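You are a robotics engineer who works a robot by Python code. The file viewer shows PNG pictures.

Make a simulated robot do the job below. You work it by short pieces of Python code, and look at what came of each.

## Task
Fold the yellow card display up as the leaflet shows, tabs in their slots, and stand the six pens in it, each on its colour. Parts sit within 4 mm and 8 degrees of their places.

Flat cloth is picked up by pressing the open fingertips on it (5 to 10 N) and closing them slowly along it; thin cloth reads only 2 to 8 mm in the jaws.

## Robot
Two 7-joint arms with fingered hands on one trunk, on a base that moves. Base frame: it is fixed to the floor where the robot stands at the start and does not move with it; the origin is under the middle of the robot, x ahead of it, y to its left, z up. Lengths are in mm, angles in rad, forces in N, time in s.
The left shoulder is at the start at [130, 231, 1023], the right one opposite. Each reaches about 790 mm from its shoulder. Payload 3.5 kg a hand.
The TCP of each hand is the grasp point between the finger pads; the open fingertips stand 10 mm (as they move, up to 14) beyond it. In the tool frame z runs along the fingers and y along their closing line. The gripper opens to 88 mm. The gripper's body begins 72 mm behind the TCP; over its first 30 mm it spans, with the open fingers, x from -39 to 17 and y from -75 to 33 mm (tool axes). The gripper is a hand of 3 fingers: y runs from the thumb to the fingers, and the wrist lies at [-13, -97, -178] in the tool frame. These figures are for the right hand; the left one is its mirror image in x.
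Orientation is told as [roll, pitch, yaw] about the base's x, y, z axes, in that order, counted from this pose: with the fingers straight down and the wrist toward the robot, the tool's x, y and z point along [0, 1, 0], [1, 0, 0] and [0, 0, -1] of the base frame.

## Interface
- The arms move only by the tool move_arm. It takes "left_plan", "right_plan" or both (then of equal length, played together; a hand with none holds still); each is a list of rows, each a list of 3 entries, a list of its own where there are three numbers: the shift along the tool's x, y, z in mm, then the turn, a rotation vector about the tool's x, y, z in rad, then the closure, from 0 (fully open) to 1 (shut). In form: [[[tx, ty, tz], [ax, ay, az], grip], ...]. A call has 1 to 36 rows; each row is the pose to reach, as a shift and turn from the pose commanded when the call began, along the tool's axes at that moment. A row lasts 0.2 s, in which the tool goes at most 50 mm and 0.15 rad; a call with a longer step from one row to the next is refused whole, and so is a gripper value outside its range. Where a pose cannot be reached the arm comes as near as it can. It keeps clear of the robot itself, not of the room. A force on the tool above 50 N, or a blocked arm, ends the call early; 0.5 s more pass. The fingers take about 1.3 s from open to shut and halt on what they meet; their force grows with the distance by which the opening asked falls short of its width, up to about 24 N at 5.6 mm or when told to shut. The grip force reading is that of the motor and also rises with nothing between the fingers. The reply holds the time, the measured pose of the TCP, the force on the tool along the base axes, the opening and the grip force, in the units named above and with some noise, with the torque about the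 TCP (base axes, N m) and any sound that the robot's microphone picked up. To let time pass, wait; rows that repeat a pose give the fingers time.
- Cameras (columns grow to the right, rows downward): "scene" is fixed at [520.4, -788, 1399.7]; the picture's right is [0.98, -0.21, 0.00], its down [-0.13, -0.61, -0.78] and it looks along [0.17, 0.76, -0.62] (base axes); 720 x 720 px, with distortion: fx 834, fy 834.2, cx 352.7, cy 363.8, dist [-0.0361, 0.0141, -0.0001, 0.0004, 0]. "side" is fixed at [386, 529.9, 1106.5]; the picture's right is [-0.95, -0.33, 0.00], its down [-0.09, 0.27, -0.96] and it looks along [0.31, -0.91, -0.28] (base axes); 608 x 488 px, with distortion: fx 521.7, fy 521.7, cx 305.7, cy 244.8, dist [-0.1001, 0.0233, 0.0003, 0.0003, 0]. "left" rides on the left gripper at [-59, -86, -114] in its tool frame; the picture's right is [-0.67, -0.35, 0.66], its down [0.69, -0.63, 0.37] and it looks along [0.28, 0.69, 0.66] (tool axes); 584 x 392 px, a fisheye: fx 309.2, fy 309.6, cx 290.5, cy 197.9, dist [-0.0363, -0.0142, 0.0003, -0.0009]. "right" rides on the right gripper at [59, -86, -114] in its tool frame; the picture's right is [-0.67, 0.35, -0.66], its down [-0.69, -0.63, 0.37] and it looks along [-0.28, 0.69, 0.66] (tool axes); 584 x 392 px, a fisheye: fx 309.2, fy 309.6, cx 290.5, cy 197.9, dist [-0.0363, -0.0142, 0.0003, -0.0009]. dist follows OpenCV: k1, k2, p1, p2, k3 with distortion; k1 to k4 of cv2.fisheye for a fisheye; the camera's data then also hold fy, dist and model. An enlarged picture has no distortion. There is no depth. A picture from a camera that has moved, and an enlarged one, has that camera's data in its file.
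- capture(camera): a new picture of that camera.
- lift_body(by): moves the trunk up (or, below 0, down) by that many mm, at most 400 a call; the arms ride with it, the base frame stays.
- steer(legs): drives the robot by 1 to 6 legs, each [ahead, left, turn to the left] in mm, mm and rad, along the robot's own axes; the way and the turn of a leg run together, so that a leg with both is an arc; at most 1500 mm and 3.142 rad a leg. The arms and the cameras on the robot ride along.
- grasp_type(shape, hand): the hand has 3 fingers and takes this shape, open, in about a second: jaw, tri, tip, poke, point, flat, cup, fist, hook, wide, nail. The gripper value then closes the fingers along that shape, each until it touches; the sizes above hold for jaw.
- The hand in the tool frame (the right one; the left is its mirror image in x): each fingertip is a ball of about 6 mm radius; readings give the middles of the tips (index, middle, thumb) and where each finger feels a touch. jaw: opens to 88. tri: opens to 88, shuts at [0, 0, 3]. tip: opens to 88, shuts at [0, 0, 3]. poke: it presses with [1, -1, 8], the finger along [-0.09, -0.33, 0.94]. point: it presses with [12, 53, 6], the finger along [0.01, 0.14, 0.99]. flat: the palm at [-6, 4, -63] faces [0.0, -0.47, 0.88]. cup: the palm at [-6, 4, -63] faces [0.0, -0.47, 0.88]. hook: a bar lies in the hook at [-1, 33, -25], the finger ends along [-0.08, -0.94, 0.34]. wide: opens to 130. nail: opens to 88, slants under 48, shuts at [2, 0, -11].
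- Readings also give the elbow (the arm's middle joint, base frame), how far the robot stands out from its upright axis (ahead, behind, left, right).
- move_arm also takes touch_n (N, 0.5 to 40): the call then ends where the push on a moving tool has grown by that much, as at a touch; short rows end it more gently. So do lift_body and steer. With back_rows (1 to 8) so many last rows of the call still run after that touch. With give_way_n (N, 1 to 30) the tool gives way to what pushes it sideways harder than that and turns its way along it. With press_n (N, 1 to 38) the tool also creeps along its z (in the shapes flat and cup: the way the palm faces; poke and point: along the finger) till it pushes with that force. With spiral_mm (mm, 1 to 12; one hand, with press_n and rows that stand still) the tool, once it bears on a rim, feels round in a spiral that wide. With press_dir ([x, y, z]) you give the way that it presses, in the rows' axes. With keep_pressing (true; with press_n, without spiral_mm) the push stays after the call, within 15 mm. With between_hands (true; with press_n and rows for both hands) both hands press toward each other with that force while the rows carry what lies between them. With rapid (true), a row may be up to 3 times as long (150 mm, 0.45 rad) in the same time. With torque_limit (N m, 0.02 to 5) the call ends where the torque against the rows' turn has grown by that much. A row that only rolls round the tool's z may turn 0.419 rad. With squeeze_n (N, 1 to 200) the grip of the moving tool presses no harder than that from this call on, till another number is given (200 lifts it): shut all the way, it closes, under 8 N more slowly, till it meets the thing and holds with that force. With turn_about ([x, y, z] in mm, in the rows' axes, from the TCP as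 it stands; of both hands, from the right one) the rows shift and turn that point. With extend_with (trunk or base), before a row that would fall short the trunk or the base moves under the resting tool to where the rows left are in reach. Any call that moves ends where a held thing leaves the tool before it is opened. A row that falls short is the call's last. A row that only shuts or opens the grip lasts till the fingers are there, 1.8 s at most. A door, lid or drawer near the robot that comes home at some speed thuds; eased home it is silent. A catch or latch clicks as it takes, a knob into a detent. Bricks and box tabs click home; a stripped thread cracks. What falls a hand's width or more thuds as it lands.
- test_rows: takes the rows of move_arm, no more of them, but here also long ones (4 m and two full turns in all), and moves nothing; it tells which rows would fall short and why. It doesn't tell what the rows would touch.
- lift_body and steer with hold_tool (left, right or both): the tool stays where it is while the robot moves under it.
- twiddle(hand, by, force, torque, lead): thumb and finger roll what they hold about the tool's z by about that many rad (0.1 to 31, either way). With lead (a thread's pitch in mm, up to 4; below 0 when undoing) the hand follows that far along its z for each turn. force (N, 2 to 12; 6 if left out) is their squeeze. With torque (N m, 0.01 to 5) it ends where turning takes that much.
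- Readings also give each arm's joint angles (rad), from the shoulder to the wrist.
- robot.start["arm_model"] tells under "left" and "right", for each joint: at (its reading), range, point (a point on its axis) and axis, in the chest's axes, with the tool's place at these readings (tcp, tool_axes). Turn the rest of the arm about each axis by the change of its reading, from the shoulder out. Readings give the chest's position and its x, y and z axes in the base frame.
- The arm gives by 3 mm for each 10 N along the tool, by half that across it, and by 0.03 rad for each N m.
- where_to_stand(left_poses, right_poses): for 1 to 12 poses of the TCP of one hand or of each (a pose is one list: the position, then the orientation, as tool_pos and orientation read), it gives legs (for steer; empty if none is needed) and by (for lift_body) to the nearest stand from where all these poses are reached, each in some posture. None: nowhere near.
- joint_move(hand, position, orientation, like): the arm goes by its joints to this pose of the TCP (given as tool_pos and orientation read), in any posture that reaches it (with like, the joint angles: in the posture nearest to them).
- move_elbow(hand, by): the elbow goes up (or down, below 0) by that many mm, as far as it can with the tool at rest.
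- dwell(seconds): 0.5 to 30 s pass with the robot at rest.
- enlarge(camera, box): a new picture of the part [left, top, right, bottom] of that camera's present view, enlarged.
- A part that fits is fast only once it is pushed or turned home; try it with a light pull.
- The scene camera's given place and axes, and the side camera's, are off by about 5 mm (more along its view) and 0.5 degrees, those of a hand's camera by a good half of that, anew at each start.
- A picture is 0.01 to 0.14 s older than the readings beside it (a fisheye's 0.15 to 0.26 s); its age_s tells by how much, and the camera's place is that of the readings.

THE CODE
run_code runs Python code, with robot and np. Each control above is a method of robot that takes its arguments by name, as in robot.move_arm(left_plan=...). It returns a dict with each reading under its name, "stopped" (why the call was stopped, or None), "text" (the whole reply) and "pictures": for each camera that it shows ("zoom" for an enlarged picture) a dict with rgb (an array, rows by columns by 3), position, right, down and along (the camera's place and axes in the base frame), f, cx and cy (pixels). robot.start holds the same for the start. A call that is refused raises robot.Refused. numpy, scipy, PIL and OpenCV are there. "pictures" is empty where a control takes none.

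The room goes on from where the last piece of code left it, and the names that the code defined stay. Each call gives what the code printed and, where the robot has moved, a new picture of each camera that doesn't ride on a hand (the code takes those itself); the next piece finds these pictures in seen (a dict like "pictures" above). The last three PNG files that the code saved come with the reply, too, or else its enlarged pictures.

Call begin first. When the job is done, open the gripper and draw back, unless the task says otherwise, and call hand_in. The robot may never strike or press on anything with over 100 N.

Request:
begin()

```text
The code runs in /workdir/runs/start0.
time: 0.0
left_tool_pos: [527.4, 36.0, 1083.3]
left_orientation: [0.001, 0.002, -0.001]
left_contact_force: [-0.5, -0.6, 0.1]
left_wrist_torque: [0.01, 0.0, -0.02]
left_grip_width: 87.6
left_grasp_force: 0.1
left_shape: jaw
left_fingertips: [[-5.4, 49.1, 1.3], [9.1, 49.9, 3.3], [-1.1, -49.6, 1.5]]
left_joint angles: [2.323, 0.908, -1.155, 1.742, 2.229, -2.136, 2.075]
left_elbow: [374.7, 316.3, 1173.3]
right_tool_pos: [452.1, -363.8, 1080.7]
right_orientation: [0.003, 0.001, -0.003]
right_contact_force: [-0.5, -0.1, 0.3]
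right_wrist_torque: [0.01, 0.0, 0.0]
right_grip_width: 87.4
right_grasp_force: 0.0
right_shape: jaw
right_fingertips: [[5.4, 48.8, 1.9], [-9.5, 50.2, 2.7], [-0.4, -50.2, 1.2]]
right_joint angles: [1.25, 2.101, -0.297, 1.986, 2.424, -1.669, 1.073]
right_elbow: [126.1, -500.1, 1144.5]
trunk travel left (down, up): [-100.0, 355.0]
robot x, y, heading: [3.1, 2.0, -0.002]
stands out: [591.0, 241.0, 379.0, 582.0]
chest position: [72.3, -2.1, 1008.4]
chest axes: [[0.9449, 0.0004, -0.3273], [0.0, 1.0, 0.0012], [0.3273, -0.0011, 0.9449]]
at 0 s; pictures: scene, side
```

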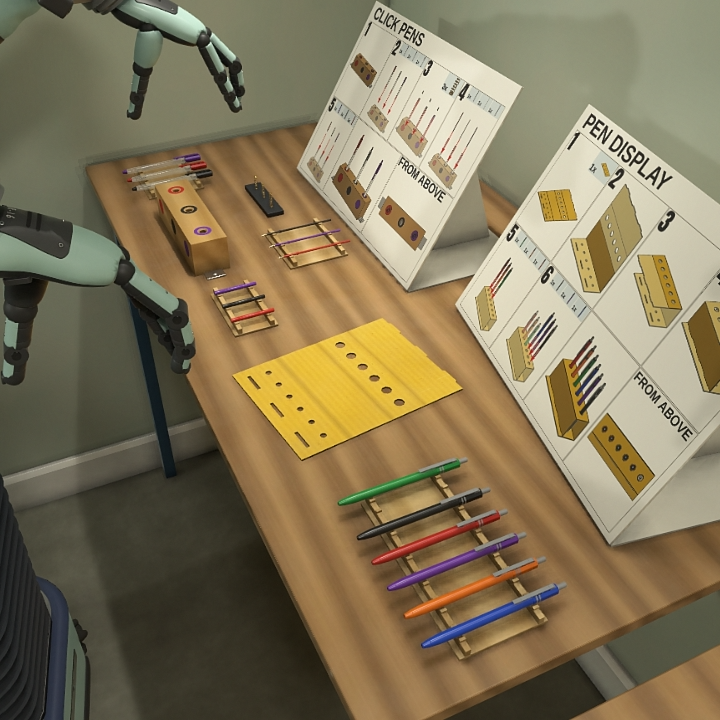

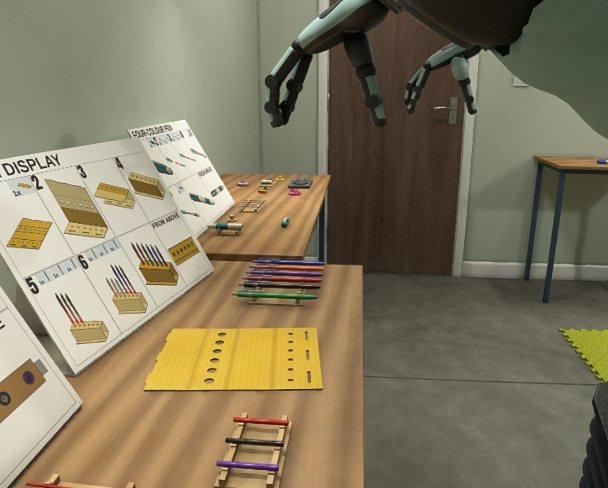

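```python
import numpy as np, cv2, json
from PIL import Image
def save(p,name):
    Image.fromarray(p['rgb']).save(name)
print(robot.start.keys())
print(robot.start['arm_model'])
r=robot.enlarge(camera='side',box=[0,130,240,380]); save(r['pictures']['zoom'],'a.png')
print({k:(v if k!='rgb' else v.shape) for k,v in r['pictures']['zoom'].items()})
r=robot.enlarge(camera='scene',box=[450,100,720,550]); save(r['pictures']['zoom'],'b.png')
r=robot.enlarge(camera='scene',box=[220,280,480,480]); save(r['pictures']['zoom'],'c.png')
```

```text
dict_keys(['stopped', 'text', 'time', 'left_tool_pos', 'left_orientation', 'left_contact_force', 'left_wrist_torque', 'left_grip_width', 'left_grasp_force', 'left_shape', 'left_fingertips', 'left_joint angles', 'left_elbow', 'right_tool_pos', 'right_orientation', 'right_contact_force', 'right_wrist_torque', 'right_grip_width', 'right_grasp_force', 'right_shape', 'right_fingertips', 'right_joint angles', 'right_elbow', 'trunk travel left (down, up)', 'robot x, y, heading', 'stands out', 'chest position', 'chest axes', 'pictures', 'arm_model'])
{'left': {'at': [2.32286, 0.90687, -1.15558, 1.74114, 2.22809, -2.13593, 2.07502], 'range': [[-1.15192, 2.96706], [-0.40143, 2.56563], [-2.56563, 2.56563], [0.03491, 2.51327], [-2.86234, 2.86234], [-2.86234, 2.86234], [-3.00197, 3.00197]], 'point': [[35.8, 174.2, 0.0], [50.2, 231.7, 32.1], [104.2, 266.0, 95.9], [233.1, 319.7, 256.4], [250.6, 238.1, 303.7], [250.8, 51.2, 357.3], [296.6, 51.2, 326.8]], 'axis': [[0.0008, -0.9557, -0.2945], [-0.686, -0.2148, 0.6952], [-0.5972, -0.3795, -0.7066], [0.7954, -0.1664, -0.5829], [-0.0009, 0.9613, -0.2757], [-0.8368, 0.4182, -0.3535], [-0.8318, 0.001, 0.5551]], 'slides': [False, False, False, False, False, False, False], 'tcp': [401.0, 38.3, 221.5], 'tool_axes':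 [[0.0003, 1.0, -0.0013], [0.9439, 0.0001, 0.3302], [0.3302, -0.0013, -0.9439]]}, 'right': {'at': [1.25018, 2.10103, -0.29653, 1.98601, 2.42356, -1.66888, 1.07408], 'range': [[-1.15192, 2.96706], [-0.40143, 2.56563], [-2.56563, 2.56563], [0.03491, 2.51327], [-2.86234, 2.86234], [-2.86234, 2.86234], [-3.00197, 3.00197]], 'point': [[35.6, -171.9, 0.4], [54.5, -235.2, 13.6], [34.8, -317.3, 45.8], [5.1, -503.6, 144.1], [61.6, -477.0, 217.0], [179.8, -374.0, 331.9], [225.5, -374.1, 301.4]], 'axis': [[-0.0015, -0.955, 0.2966], [-0.3116, -0.2813, -0.9076], [-0.2183, -0.9084, 0.3565], [-0.7934, 0.378, 0.4772], [0.608, 0.5299, 0.5912], [0.8383, -0.4139, 0.355], [0.8315, -0.0008, -0.5555]], 'slides': [False, False, False, False, False, False, False], 'tcp': [329.9, -361.5, 196.0], 'tool_axes': [[0.0013, 1.0, 0.0005], [0.9441, -0.0014, 0.3298], [0.3297, 0.0001, -0.9441]]}}
{'position': array([ 386. ,  529.9, 1106.5]), 'right': array([-0.9457, -0.325 ,  0.    ]), 'down': array([-0.0926,  0.2694, -0.9586]), 'along': array([ 0.3116, -0.9065, -0.2849]), 'f': 974.9, 'cx': 609.9, 'cy': 223.2, 'age_s': 0.044, 'rgb': (486, 608, 3)}
at 0 s; pictures: a.png, b.png, c.png
```

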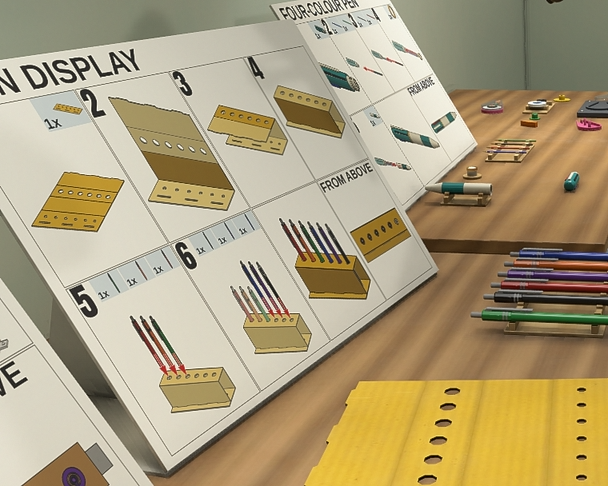

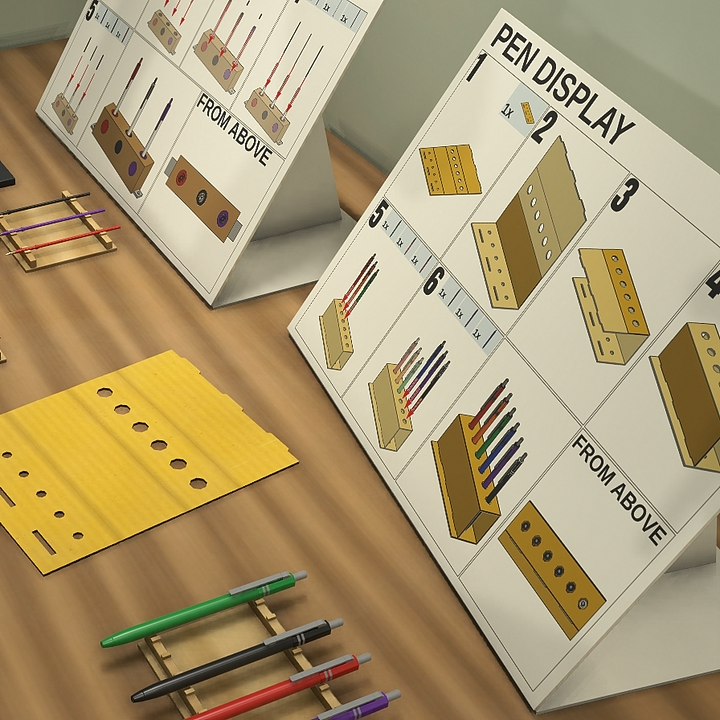

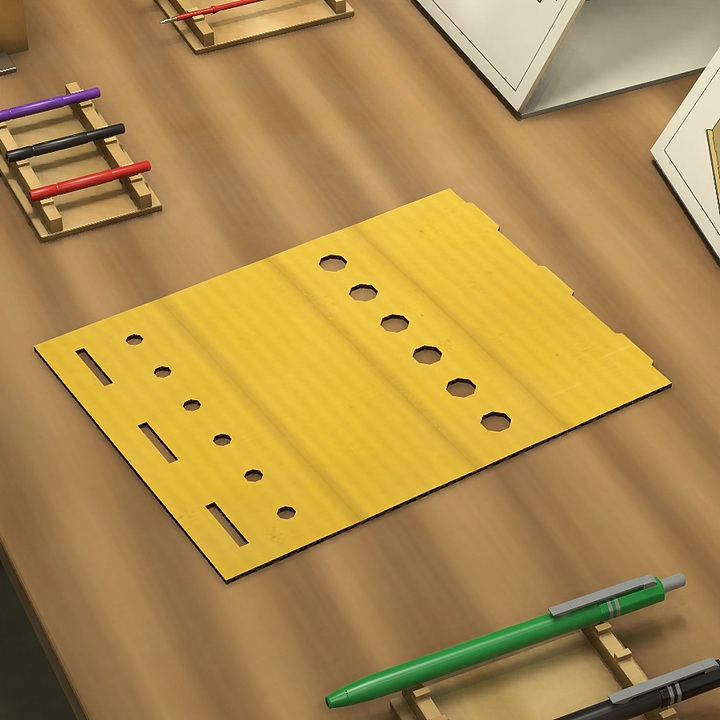

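```python
r=robot.enlarge(camera='side',box=[20,140,180,268]); save(r['pictures']['zoom'],'a.png')
r=robot.capture(camera='left'); save(r['pictures']['left'],'b.png'); print({k:(v if k!='rgb' else v.shape) for k,v in r['pictures']['left'].items()})
r=robot.capture(camera='right'); save(r['pictures']['right'],'c.png')
print(r['text'])
```

```text
{'position': array([ 440.8,  -22.8, 1198.4]), 'right': array([-0.3502, -0.6692, -0.6555]), 'down': array([-0.6293,  0.6864, -0.3645]), 'along': array([ 0.6938,  0.2849, -0.6614]), 'f': 309.2, 'cx': 290.5, 'cy': 197.9, 'fy': 309.6, 'dist': array([-0.0363, -0.0142,  0.0003, -0.0009]), 'model': 'fisheye', 'age_s': 0.195, 'rgb': (392, 584, 3)}
taken
at 0 s; pictures: a.png, b.png, c.png
```

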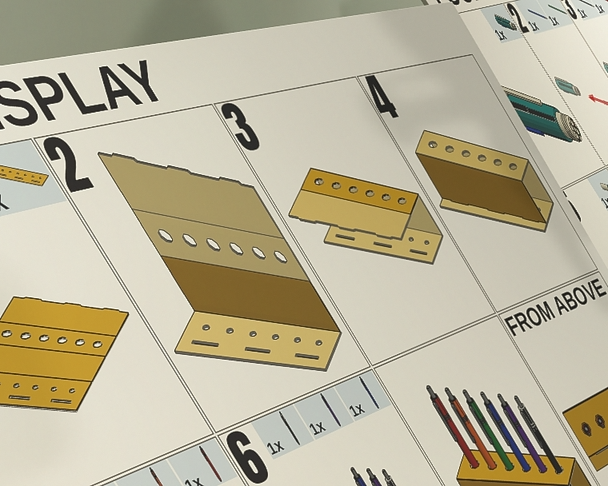

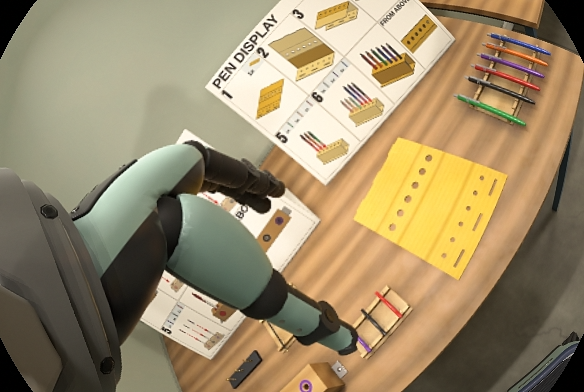

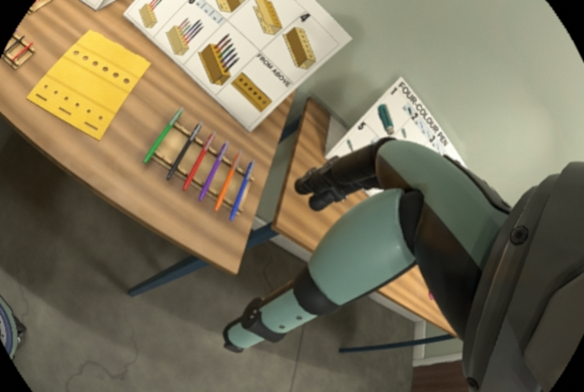

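```python
r=robot.enlarge(camera='left',box=[340,0,460,100]); save(r['pictures']['zoom'],'a.png')
r=robot.enlarge(camera='side',box=[110,220,220,310]); save(r['pictures']['zoom'],'b.png')
r=robot.enlarge(camera='scene',box=[535,320,700,510]); save(r['pictures']['zoom'],'c.png')
```

```text
at 0 s; pictures: a.png, b.png, c.png
```

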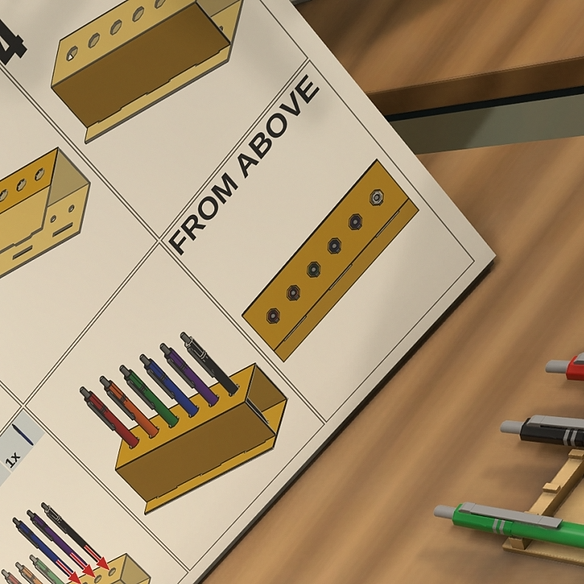

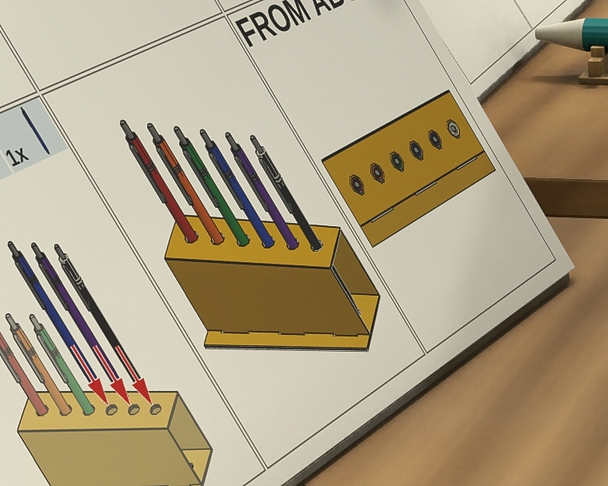

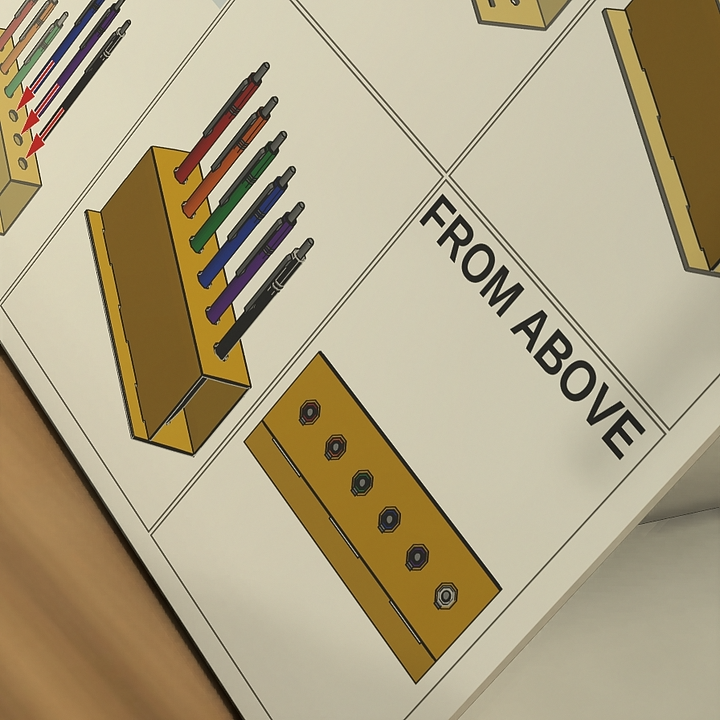

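```python
def Kof(p):
    return np.array([[p['f'],0,p['cx']],[0,p.get('fy',p['f']),p['cy']],[0,0,1.]])
def Rof(p): 
    return np.array([p['right'],p['down'],p['along']])
def ray(p,uv):
    uv=np.array(uv,float).reshape(1,1,2); K=Kof(p)
    if 'dist' in p and p['dist'] is not None:
        if p.get('model')=='fisheye': n=cv2.fisheye.undistortPoints(uv,K,np.array(p['dist'],float).reshape(4,1))
        else: n=cv2.undistortPoints(uv,K,np.array(p['dist'],float))
        n=n.ravel()
    else: n=np.array([(uv[0,0,0]-K[0,2])/K[0,0],(uv[0,0,1]-K[1,2])/K[1,1]])
    d=Rof(p).T@np.array([n[0],n[1],1.]); return np.array(p['position'],float),d/np.linalg.norm(d)
def proj(p,X):
    X=np.atleast_2d(np.array(X,float)); c=(X-p['position'])@Rof(p).T; K=Kof(p)
    if 'dist' in p and p['dist'] is not None:
        if p.get('model')=='fisheye':
            u,_=cv2.fisheye.projectPoints(c.reshape(-1,1,3),np.zeros(3),np.zeros(3),K,np.array(p['dist'],float).reshape(4,1))
        else: u,_=cv2.projectPoints(c.reshape(-1,1,3),np.zeros(3),np.zeros(3),K,np.array(p['dist'],float))
        return u.reshape(-1,2)
    return np.c_[c[:,0]/c[:,2]*K[0,0]+K[0,2],c[:,1]/c[:,2]*K[1,1]+K[1,2]]
def onz(p,uv,z):
    o,d=ray(p,uv); return o+d*(z-o[2])/d[2]
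def tri(obs):
    A=np.zeros((3,3));b=np.zeros(3);R=[]
    for p,uv in obs:
        o,d=ray(p,uv);M=np.eye(3)-np.outer(d,d);A+=M;b+=M@o;R.append((M,o))
    X=np.linalg.solve(A,b); return X,[round(float(np.linalg.norm(M@(X-o))),1) for M,o in R]
np.set_printoptions(precision=1,suppress=True,linewidth=160)
def zoom(cam,box,name=None):
    p=robot.enlarge(camera=cam,box=[int(b) for b in box])['pictures']['zoom']
    if name: save(p,name)
    return p
z1=zoom('scene',[220,280,480,480],'a.png')
z2=zoom('side',[135,290,335,430],'b.png')
z3=zoom('left',[345,120,520,290],'c.png')
for k in ['scene','side']: print({kk:(v if kk!='rgb' else v.shape) for kk,v in robot.start['pictures'][k].items()})
```

```text
{'position': array([ 520.4, -788. , 1399.7]), 'right': array([ 1. , -0.2,  0. ]), 'down': array([-0.1, -0.6, -0.8]), 'along': array([ 0.2,  0.8, -0.6]), 'f': 834.0, 'cx': 352.7, 'cy': 363.8, 'fy': 834.2, 'dist': array([-0.,  0., -0.,  0.,  0.]), 'model': 'radial', 'age_s': 0.041, 'rgb': (720, 720, 3)}
{'position': array([ 386. ,  529.9, 1106.5]), 'right': array([-0.9, -0.3,  0. ]), 'down': array([-0.1,  0.3, -1. ]), 'along': array([ 0.3, -0.9, -0.3]), 'f': 521.7, 'cx': 305.7, 'cy': 244.8, 'fy': 521.7, 'dist': array([-0.1,  0. ,  0. ,  0. ,  0. ]), 'model': 'radial', 'age_s': 0.044, 'rgb': (488, 608, 3)}
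at 0 s; pictures: a.png, b.png, c.png
```

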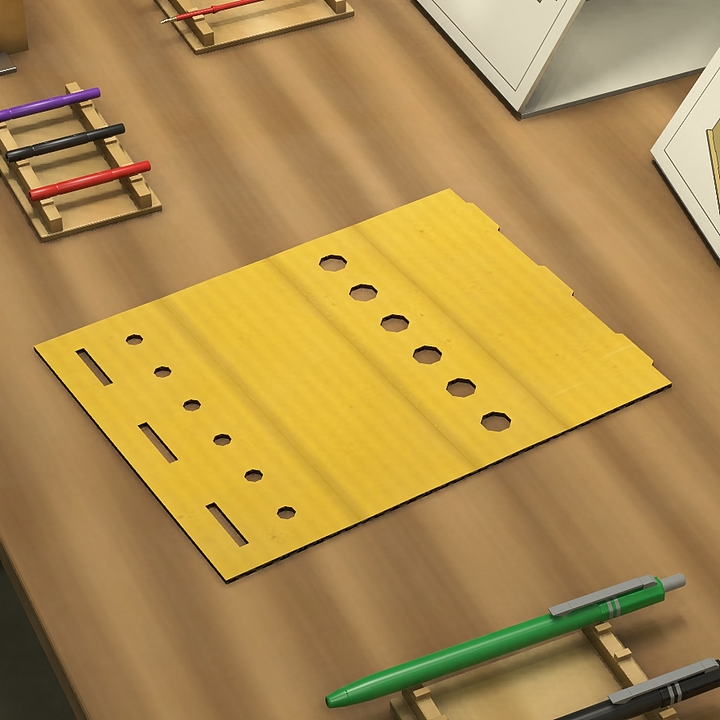

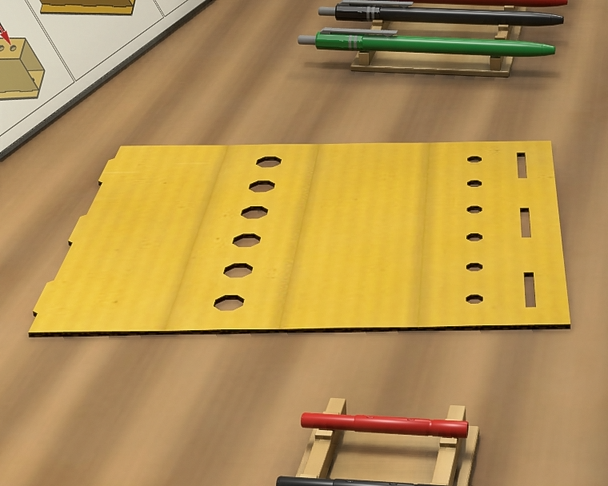

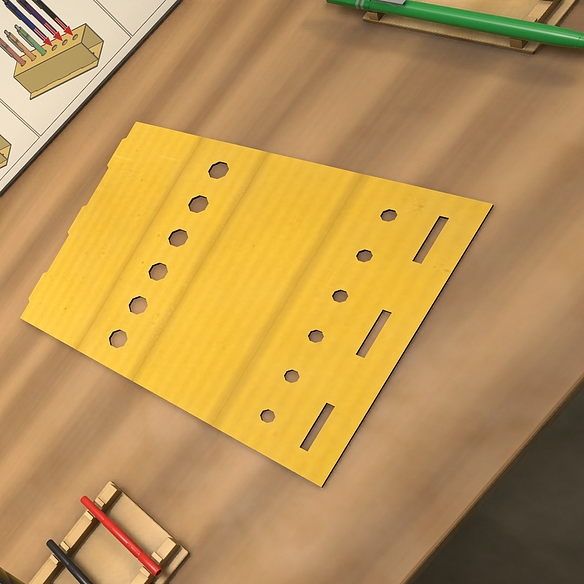

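```python
pts={'NL':[(34,347),(570,324),(321,487)],'NR':[(226,580),(551,141),(492,204)],'FL':[(450,189),(28,332),(20,318)],'FR':[(671,383),(121,146),(136,122)],
'H1':[(333,262),(229,302),(118,339)],'H6':[(496,421),(269,161),(218,170)],'h1':[(134,339),(474,299),(267,416)],'h6':[(286,512),(474,159),(389,215)],
'S1a':[(80,349),(531,306),(305,448)],'S3b':[(244,546),(521,153),(444,217)]}
P={}
for k,v in pts.items():
    X,e=tri(list(zip([z1,z2,z3],v))); P[k]=X; print(k,X,e, [tri([(a,v[i]),(b,v[j])])[0] for (i,a),(j,b) in [((0,z1),(1,z2)),((0,z1),(2,z3))]])
```

```text
NL [544.4   3.6 761.3] [1.0, 1.6, 2.0] [array([545.4,   2.2, 761.5]), array([544. ,   4.7, 758.9])]
NR [ 603.4 -155.4  761.2] [0.7, 1.6, 1.0] [array([ 603.9, -155.9,  761.5]), array([ 602.9, -155.2,  760.2])]
FL [749.2  79.6 761.1] [1.8, 1.3, 2.1] [array([750.2,  77.7, 761.4]), array([751. ,  82.1, 757.8])]
FR [808.2 -79.4 760.9] [0.8, 1.0, 1.3] [array([808.6, -80.5, 761.4]), array([809. , -78.6, 759.2])]
H1 [683.3  34.3 761.7] [1.4, 1.0, 1.9] [array([684.2,  32.9, 762.1]), array([684. ,  35.8, 759.3])]
H6 [728.7 -87.7 761.4] [0.6, 1.0, 1.2] [array([729.2, -88.7, 761.8]), array([729.1, -87.1, 759.9])]
h1 [587.7  -1.1 761.7] [0.8, 1.3, 1.7] [array([588.6,  -2.2, 762. ]), array([587.6,  -0.3, 759.8])]
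h6 [ 633.  -123.2  761.4] [0.4, 1.6, 1.3] [array([ 633.6, -123.6,  761.7]), array([ 632.4, -123.1,  760.5])]
S1a [563.5  -3.7 761.9] [0.9, 1.3, 1.9] [array([564.5,  -4.4, 762.2]), array([563.2,  -3.1, 760.5])]
S3b [ 613.5 -137.9  760.8] [0.7, 1.6, 1.1] [array([ 614. , -138.5,  761.2]), array([ 613. , -137.7,  759.8])]
at 0 s; pictures: none, as the robot has not moved
```

```python
u=(P['FL']-P['NL']+P['FR']-P['NR']); u[2]=0; u/=np.linalg.norm(u); v=np.array([-u[1],u[0],0]); O=(P['NL']+P['NR'])/2; O[2]=761.3
print(u,v,np.degrees(np.arctan2(u[1],u[0])),O)
for k in P: print(k,(P[k]-O)@u,(P[k]-O)@v)
def rect(p,O,u,v,ur,vr,s=4):
    a=np.arange(ur[0],ur[1],1/s); b=np.arange(vr[1],vr[0],-1/s)
    A,B=np.meshgrid(a,b); X=O+A.reshape(-1,1)*u+B.reshape(-1,1)*v
    uv=proj(p,X).reshape(A.shape+(2,)).astype(np.float32)
    im=cv2.remap(p['rgb'],uv[...,0],uv[...,1],cv2.INTER_CUBIC)
    im=np.ascontiguousarray(im)
    for t in range(int(np.ceil(ur[0]/10))*10,int(ur[1]),10):
        x=int((t-ur[0])*s); cv2.line(im,(x,0),(x,10),(0,0,255),1)
        if t%20==0: cv2.putText(im,str(t),(x-10,22),0,0.4,(0,0,255),1)
    for t in range(int(np.ceil(vr[0]/10))*10,int(vr[1]),10):
        y=int((vr[1]-t)*s); cv2.line(im,(0,y),(10,y),(0,0,255),1)
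        if t%20==0: cv2.putText(im,str(t),(12,y+4),0,0.4,(0,0,255),1)
    return im
Image.fromarray(rect(z1,O,u,v,(-20,240),(-100,100))).save('a.png')
Image.fromarray(rect(z3,O,u,v,(-20,240),(-100,100))).save('b.png')
Image.fromarray(rect(robot.start['pictures']['scene'],np.array([0,0,759.]),np.array([1.,0,0]),np.array([0,1.,0]),(400,1100),(-600,500),s=1)).save('c.png')
```

```text
[0.9 0.3 0. ] [-0.3  0.9  0. ] 20.346843583585578 [573.9 -75.9 761.3]
NL -0.03955609136974655 84.77498673067178
NR 0.03955609136974655 -84.77498673067178
FL 218.41200760194866 84.78453347052375
FR 218.44713238991932 -84.78453347052375
H1 140.8422358874668 65.23325292921692
H6 141.08964406567705 -64.94406587429768
h1 38.95262035944103 65.26103452343527
h6 38.95242376802294 -64.94322327726044
S1a 15.37890430946573 71.25806189967086
S3b 15.555168204462186 -71.94662656969076
at 0 s; pictures: a.png, b.png, c.png
```

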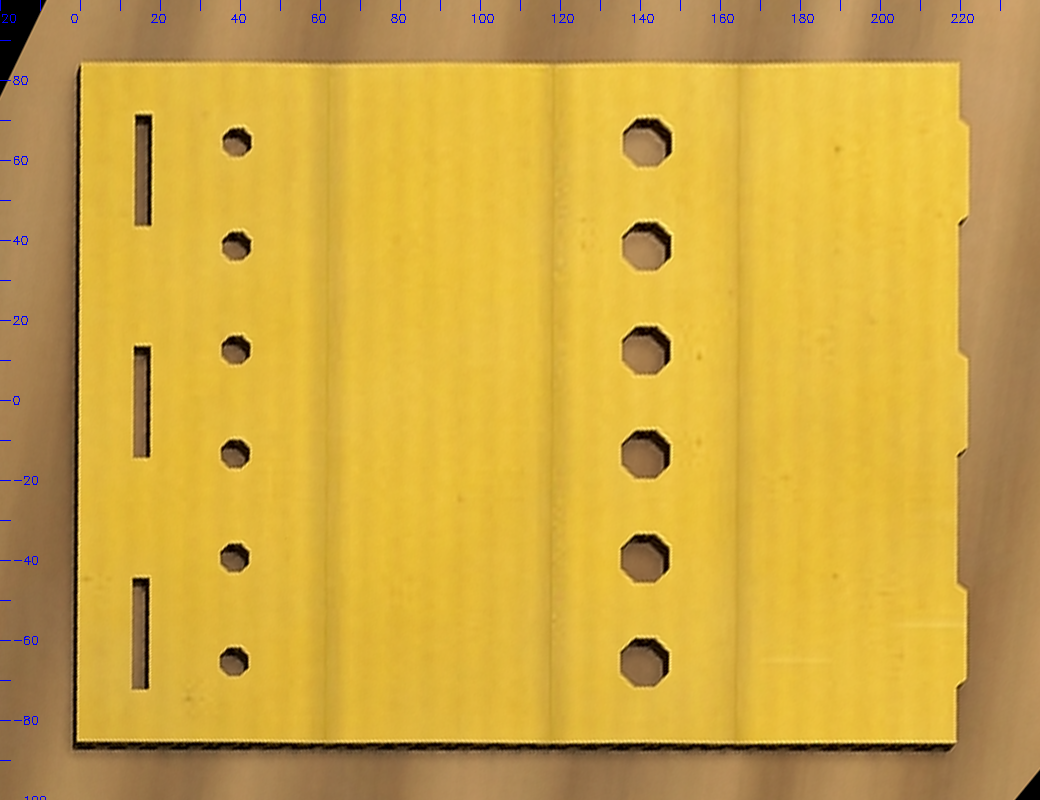

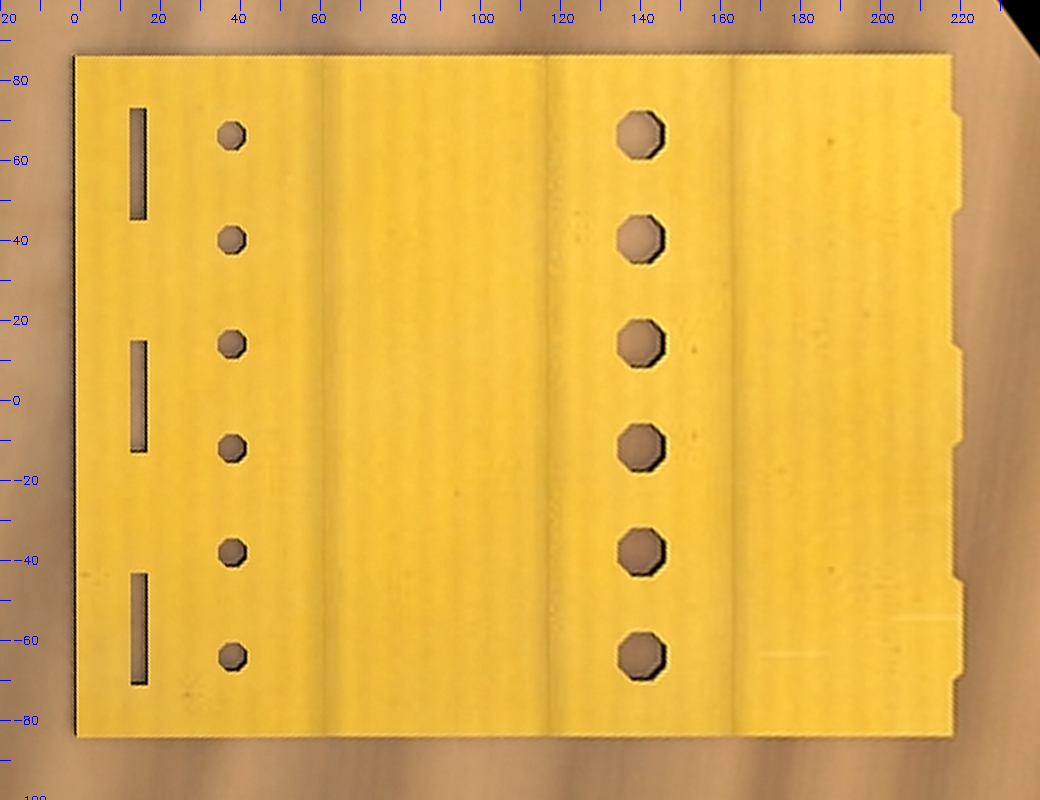

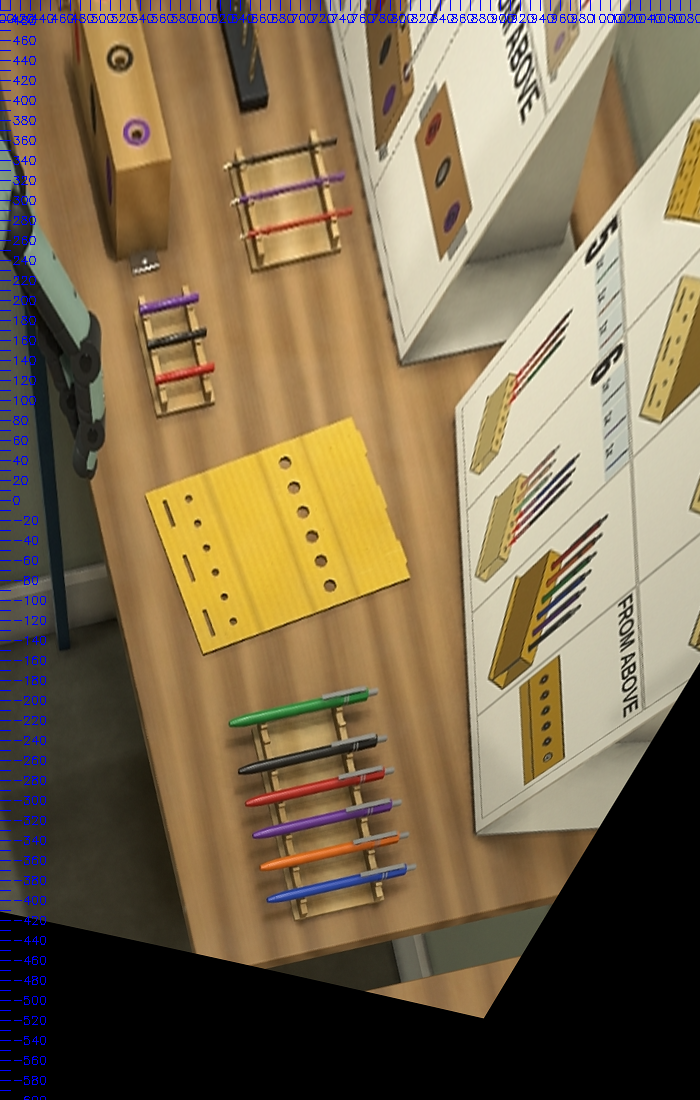

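```python
from scipy.spatial.transform import Rotation as Rot, Slerp
R0=np.array([[0,1,0],[1,0,0],[0,0,-1.]]).T
def o2R(o): return Rot.from_euler('xyz',o).as_matrix()@R0
def R2o(R): return Rot.from_matrix(R@R0.T).as_euler('xyz')
S={'last':robot.start}
def upd(r):
    if 'left_tool_pos' in r: S['last']=r
    return r
def pose(h):
    r=S['last']; return np.array(r[h+'_tool_pos'],float),o2R(r[h+'_orientation'])
def show(h=None,r=None):
    r=r or S['last']
    for hh in ([h] if h else ['left','right']):
        print(hh,'t',r['time'],'pos',r[hh+'_tool_pos'],'ori',r[hh+'_orientation'],'F',r[hh+'_contact_force'],'T',r[hh+'_wrist_torque'],'w',r[hh+'_grip_width'],'gf',r[hh+'_grasp_force'],'stop',r['stopped'])
r=upd(robot.grasp_type(shape='nail',hand='left')); print(r['text'])
za=zoom('side',[250,0,410,140],'a.png')
r=upd(robot.move_arm(left_plan=[[[0,0,0],[0,0,0],0.6]])); print(r['text'])
zb=zoom('side',[250,0,410,140],'b.png')
zb=zoom('scene',[110,0,260,150],'c.png')
```

```text
time: 0.9
left_tool_pos: [527.4, 36.5, 1083.5]
left_orientation: [0.001, 0.002, -0.001]
left_contact_force: [-0.1, 0.6, 0.4]
left_wrist_torque: [-0.01, 0.01, 0.01]
left_grip_width: 87.1
left_grasp_force: 0.1
left_shape: nail
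left_fingertips: [[-0.4, 48.5, 1.5], [8.4, -3.2, -35.3], [-1.1, -49.6, 1.5]]
left_joint angles: [2.323, 0.908, -1.155, 1.74, 2.231, -2.136, 2.073]
left_elbow: [378.5, 318.6, 1174.7]
right_tool_pos: [451.8, -364.1, 1080.2]
right_orientation: [0.004, 0.001, -0.003]
right_contact_force: [0.0, 0.0, 0.0]
right_wrist_torque: [-0.02, -0.03, 0.02]
right_grip_width: 87.4
right_grasp_force: 0.0
right_shape: jaw
right_fingertips: [[5.4, 48.8, 1.9], [-9.5, 50.2, 2.7], [-0.4, -50.2, 1.2]]
right_joint angles: [1.253, 2.105, -0.304, 1.986, 2.424, -1.663, 1.07]
right_elbow: [122.7, -509.5, 1142.1]
trunk travel left (down, up): [-100.0, 355.0]
robot x, y, heading: [3.1, 2.0, -0.002]
stands out: [584.0, 241.0, 379.0, 582.0]
chest position: [72.3, -2.1, 1008.4]
chest axes: [[0.9449, 0.0004, -0.3273], [0.0, 1.0, 0.0012], [0.3273, -0.0011, 0.9449]]
time: 3.4
left_tool_pos: [525.5, 37.4, 1085.3]
left_orientation: [0.001, 0.002, -0.001]
left_contact_force: [-0.6, 0.2, -0.1]
left_mean force: [-0.1, -0.12, -0.04]
left_wrist_torque: [0.01, 0.02, -0.02]
left_grip_width: 36.1
left_grasp_force: 0.1
left_shape: nail
left_fingertips: [[-1.5, 23.6, -10.8], [8.1, -2.3, -39.5], [0.0, -23.9, -11.4]]
left_joint angles: [2.328, 0.911, -1.157, 1.744, 2.236, -2.138, 2.075]
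left_elbow: [375.8, 317.3, 1178.2]
right_tool_pos: [451.6, -363.5, 1080.8]
right_orientation: [0.004, 0.001, -0.003]
right_contact_force: [-1.0, -0.8, 0.1]
right_mean force: [-0.01, 0.07, 0.1]
right_wrist_torque: [0.0, 0.02, 0.0]
right_grip_width: 87.4
right_grasp_force: 0.1
right_shape: jaw
right_fingertips: [[5.4, 48.8, 1.9], [-9.5, 50.2, 2.7], [-0.4, -50.2, 1.2]]
right_joint angles: [1.248, 2.101, -0.295, 1.986, 2.426, -1.67, 1.075]
right_elbow: [120.2, -506.1, 1141.2]
left joints allow a turn about the tool's z of: [1.92, -1.047]
trunk travel left (down, up): [-100.0, 355.0]
robot x, y, heading: [3.1, 2.0, -0.002]
stands out: [582.0, 241.0, 379.0, 582.0]
chest position: [72.2, -2.0, 1008.4]
chest axes: [[0.945, 0.0004, -0.3271], [0.0, 1.0, 0.0011], [0.3271, -0.0011, 0.945]]
at 3 s; pictures: scene, side, a.png, b.png, c.png
```

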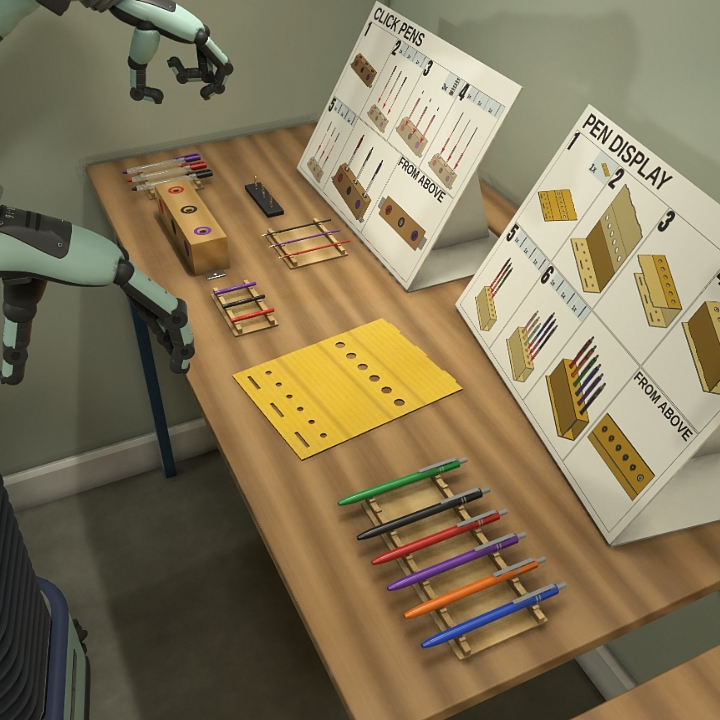

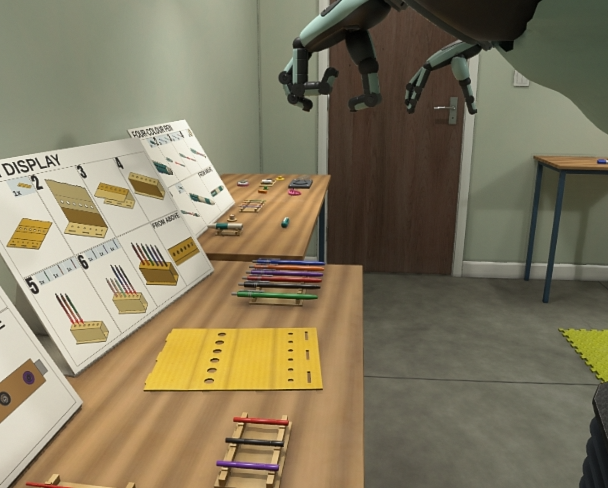

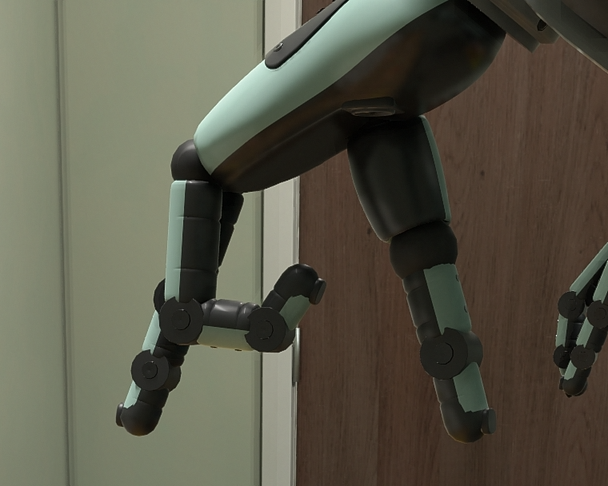

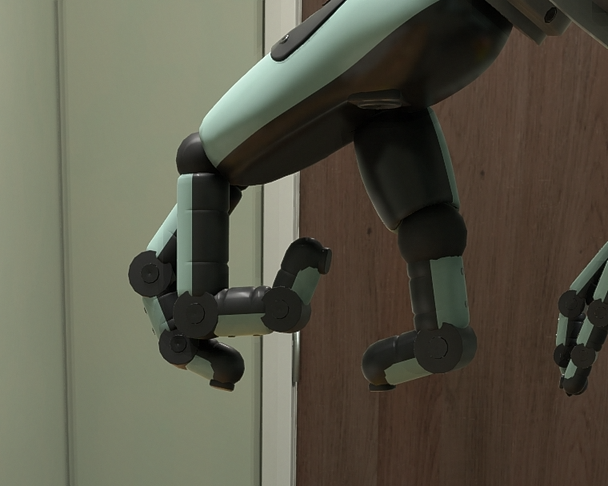

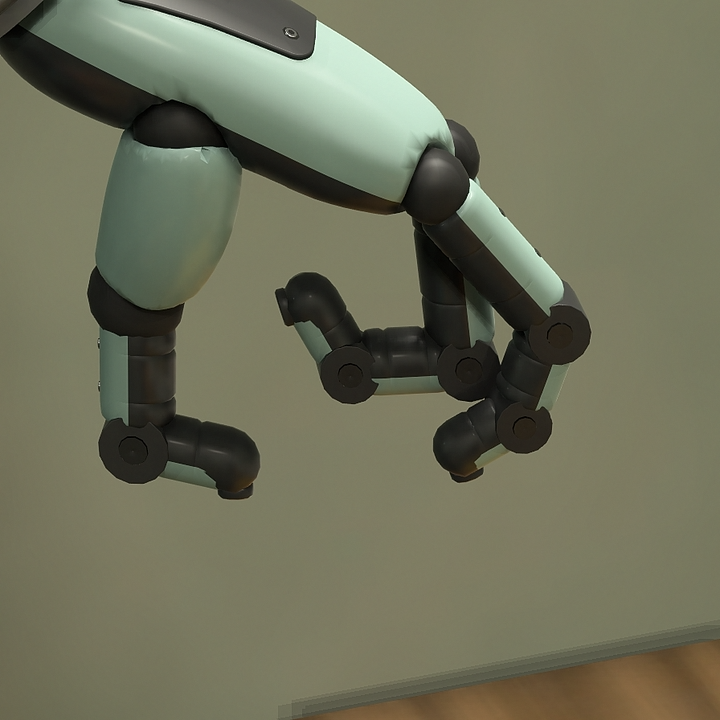

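```python
zb=zoom('side',[285,60,385,140],'a.png')
zc=zoom('left',[190,130,400,330],'b.png')
zd=zoom('side',[135,345,235,425],'c.png')
print(zb['f'])
```

```text
3080.1
at 3 s; pictures: a.png, b.png, c.png
```

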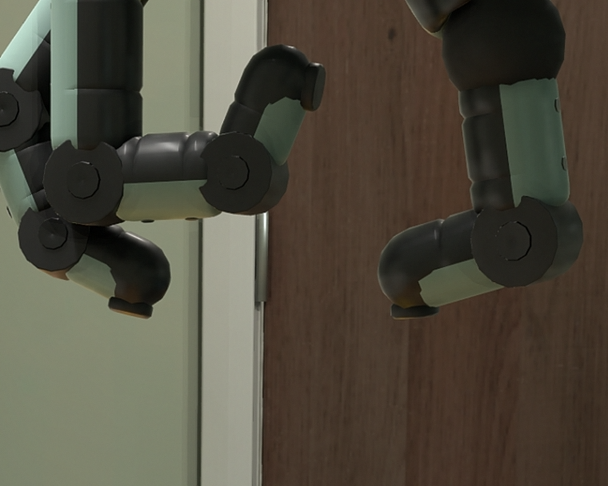

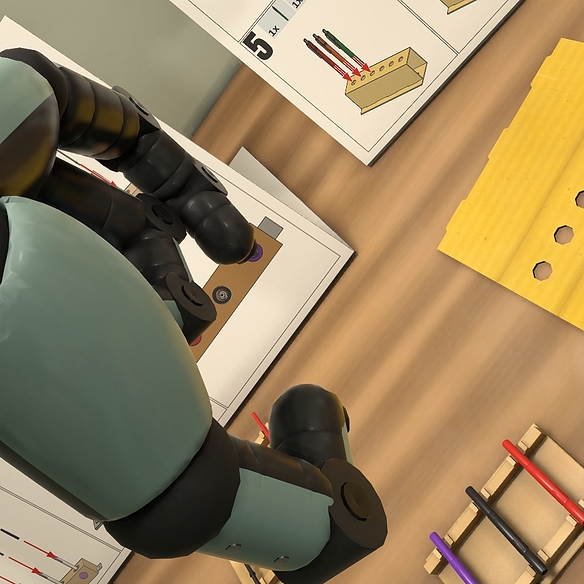

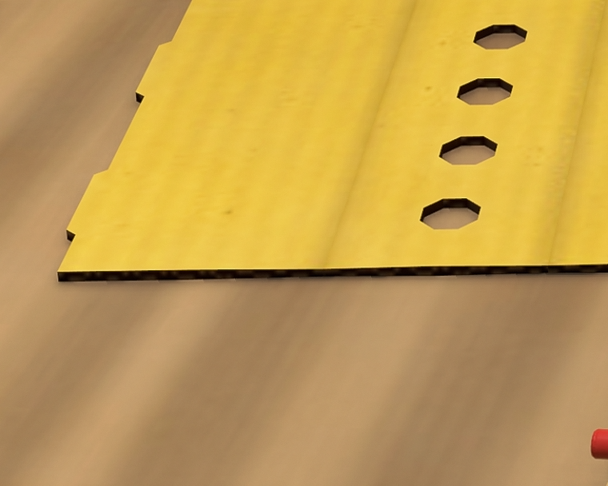

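```python
G={'left':0.6,'right':0.0}
def rows_for(h,way,p0=None,Rs=None,vmax=40,wmax=0.13):
    """way: list of (pos,R,grip); returns rows relative to the present pose"""
    if p0 is None: p0,Rs=pose(h)
    rows=[];pp,Rp=p0,Rs; gp=G[h]
    for (p,R,g) in way:
        p=pp if p is None else np.array(p,float); R=Rp if R is None else R; g=gp if g is None else g
        rv=Rot.from_matrix(Rp.T@R).as_rotvec()
        n=max(1,int(np.ceil(max(np.linalg.norm(p-pp)/vmax,np.linalg.norm(rv)/wmax)-1e-6)))
        for i in range(1,n+1):
            pi=pp+(p-pp)*i/n; Ri=Rp@Rot.from_rotvec(rv*i/n).as_matrix()
            rows.append([(Rs.T@(pi-p0)).tolist(),Rot.from_matrix(Rs.T@Ri).as_rotvec().tolist(),float(g)])
        pp,Rp,gp=p,R,g
    return rows
def go(h,way,vmax=40,wmax=0.13,hold=0,quiet=False,**kw):
    if isinstance(way,tuple): way=[way]
    rows=rows_for(h,way,vmax=vmax,wmax=wmax); rows+= [rows[-1]]*hold
    r=upd(robot.move_arm(**{h+'_plan':rows},**kw)); G[h]=rows[-1][2]
    if not quiet: show(h)
    extra(r)
    return r
def extra(r):
    std=('time','_tool_pos','_orientation','_contact_force','_wrist_torque','_grip_width','_grasp_force','_shape','_fingertips','_joint angles','_elbow','trunk travel','robot x','stands out','chest ','joints allow')
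    for l in r['text'].split('\n'):
        if not any(s in l.split(':')[0] for s in std): print('  >',l)
def rel(h,d,rv=(0,0,0),g=None,n=1,hold=0,quiet=False,**kw):
    """shift d / turn rv in base axes from the commanded pose"""
    p0,Rs=pose(h); g=G[h] if g is None else g
    rows=[[(Rs.T@np.array(d,float)*i/n).tolist(),(Rs.T@np.array(rv,float)*i/n).tolist(),float(g)] for i in range(1,n+1)]
    rows+=[rows[-1]]*hold
    r=upd(robot.move_arm(**{h+'_plan':rows},**kw)); G[h]=g
    if not quiet: show(h)
    extra(r); return r
def test(h,way,**k):
    if isinstance(way,tuple): way=[way]
    r=robot.test_rows(**{h+'_plan':rows_for(h,way,vmax=k.get('vmax',200),wmax=k.get('wmax',0.5))}); print(r['text']); return r
r=upd(robot.steer(legs=[[0,-245,0],[110,0,0],[0,0,0.355]])); print(r['text'])
```

```text
time: 7.2
left_tool_pos: [589.9, -26.8, 1084.7]
left_orientation: [0.003, 0.002, 0.362]
left_contact_force: [0.5, 0.6, -0.1]
left_wrist_torque: [-0.02, 0.0, 0.0]
left_grip_width: 36.2
left_grasp_force: 0.0
left_shape: nail
left_fingertips: [[-1.5, 23.6, -10.8], [8.1, -2.3, -39.5], [0.0, -23.9, -11.4]]
left_joint angles: [2.328, 0.911, -1.157, 1.742, 2.236, -2.138, 2.075]
left_elbow: [346.8, 186.9, 1177.4]
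right_tool_pos: [662.4, -427.2, 1082.4]
right_orientation: [0.003, 0.001, 0.36]
right_contact_force: [-0.2, 0.4, 0.2]
right_wrist_torque: [0.01, 0.0, -0.03]
right_grip_width: 87.5
right_grasp_force: 0.0
right_shape: jaw
right_fingertips: [[5.4, 48.8, 1.9], [-9.5, 50.2, 2.7], [-0.4, -50.2, 1.2]]
right_joint angles: [1.25, 2.101, -0.297, 1.984, 2.426, -1.669, 1.073]
right_elbow: [403.2, -673.8, 1142.9]
trunk travel left (down, up): [-100.0, 354.0]
robot x, y, heading: [111.2, -244.6, 0.362]
stands out: [582.0, 264.0, 379.0, 582.0]
chest position: [177.9, -222.7, 1009.5]
chest axes: [[0.8841, 0.3339, -0.3269], [-0.3528, 0.9357, 0.0015], [0.3064, 0.114, 0.9451]]
at 7 s; pictures: scene, side
```

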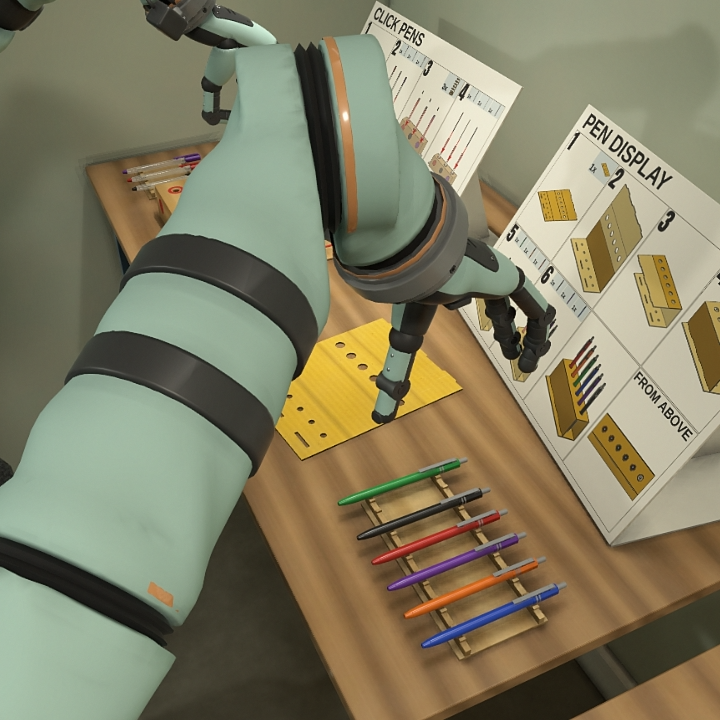

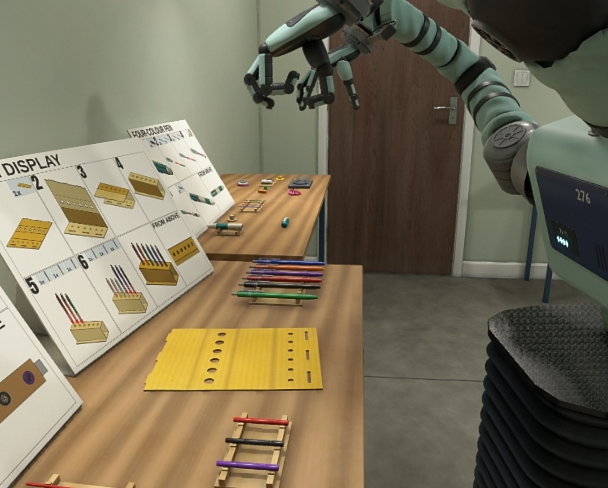

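```python
ez=np.array([0,0,1.])
CF={'O':np.array([573.9,-75.9,759.0]),'a':np.radians(20.35)}
def Cm():
    a=CF['a']; return np.array([[np.cos(a),-np.sin(a),0],[np.sin(a),np.cos(a),0],[0,0,1]])
def C(uu,vv,zz): return CF['O']+Cm()@np.array([uu,vv,zz],float)
def D(uu,vv,zz): return Cm()@np.array([uu,vv,zz],float)
def toC(X): return (np.array(X,float)-CF['O'])@Cm()
def rx(d): return Rot.from_euler('x',d,degrees=True).as_matrix()
def ry(d): return Rot.from_euler('y',d,degrees=True).as_matrix()
def rz(d): return Rot.from_euler('z',d,degrees=True).as_matrix()
def RC(M): return Cm()@M@R0     # M: turn in card axes from the fingers-down pose
def tips(h):
    p,R=pose(h); return np.array([toC(p+R@np.array(t)) for t in S['last'][h+'_fingertips']])
def sc(h):
    p,R=pose(h); r=S['last']
    print(h,'tcp',toC(p),'tips',[t.tolist() for t in np.round(tips(h),1)],'F',np.array(r.get(h+'_mean force',r[h+'_contact_force']))@Cm(),'q',r[h+'_joint angles'],'elb',toC(r[h+'_elbow']))
AM=robot.start['arm_model']
def fk(h,q,r=None):
    r=r or S['last']; m=AM[h]; Rr=np.eye(3); t=np.zeros(3); pts=[]; axs=[]
    for i in range(7):
        a=np.array(m['axis'][i]); p=np.array(m['point'][i])
        pts.append(Rr@p+t); axs.append(Rr@a)
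        Ri=Rot.from_rotvec(a/np.linalg.norm(a)*(q[i]-m['at'][i])).as_matrix()
        t=t+Rr@(p-Ri@p); Rr=Rr@Ri
    A=np.array(r['chest axes']).T; c=np.array(r['chest position'])
    return A@(Rr@np.array(m['tcp'])+t)+c, A@Rr@np.array(m['tool_axes']).T, np.array(pts)@A.T+c, np.array(axs)@A.T
for h in ['left','right']:
    p,R,pts,axs=fk(h,S['last'][h+'_joint angles']); print(p,pose(h)[0],pts[3],S['last'][h+'_elbow'],(pts[5]-p)@R,(pts[6]-p)@R)
r=upd(robot.grasp_type(shape='jaw',hand='left')); G['left']=0
r=upd(robot.grasp_type(shape='nail',hand='right')); G['right']=0
RL=RC(ry(-20)@rz(-90)); print(RL.T@Cm())
test('left',[(C(25,0,150),RL,0.2),(C(25,0,10),RL,0.2)])
RR=RC(rz(30))
test('right',[(C(205,-45,200),RR,0.6),(C(205,-45,5),RR,0.6)])
```

```text
[ 585.2  -27.1 1089.4] [ 589.9  -26.8 1084.7] [ 348.4  183.9 1177.4] [346.8, 186.9, 1177.4] [  12.7  -96.9 -177.8] [  12.7  -63.8 -133.9]
[ 657.2 -428.6 1086.4] [ 662.4 -427.2 1082.4] [ 404.3 -675.8 1143.3] [403.2, -673.8, 1142.9] [ -12.6  -96.9 -177.8] [ -12.7  -63.8 -133.9]
[[ 0.9  0.   0.3]
 [ 0.  -1.   0. ]
 [ 0.3  0.  -0.9]]
every row is in reach
left fingertips at the last pose, as now bent (base frame): [[610.0, -114.0, 766.0], [623.0, -110.0, 770.0], [580.0, -19.0, 769.0]]
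every row is in reach
right fingertips at the last pose, as now bent (base frame): [[810.0, -8.0, 764.0], [783.0, -54.0, 802.0], [747.0, -85.0, 765.0]]
at 9 s; pictures: scene, side
```

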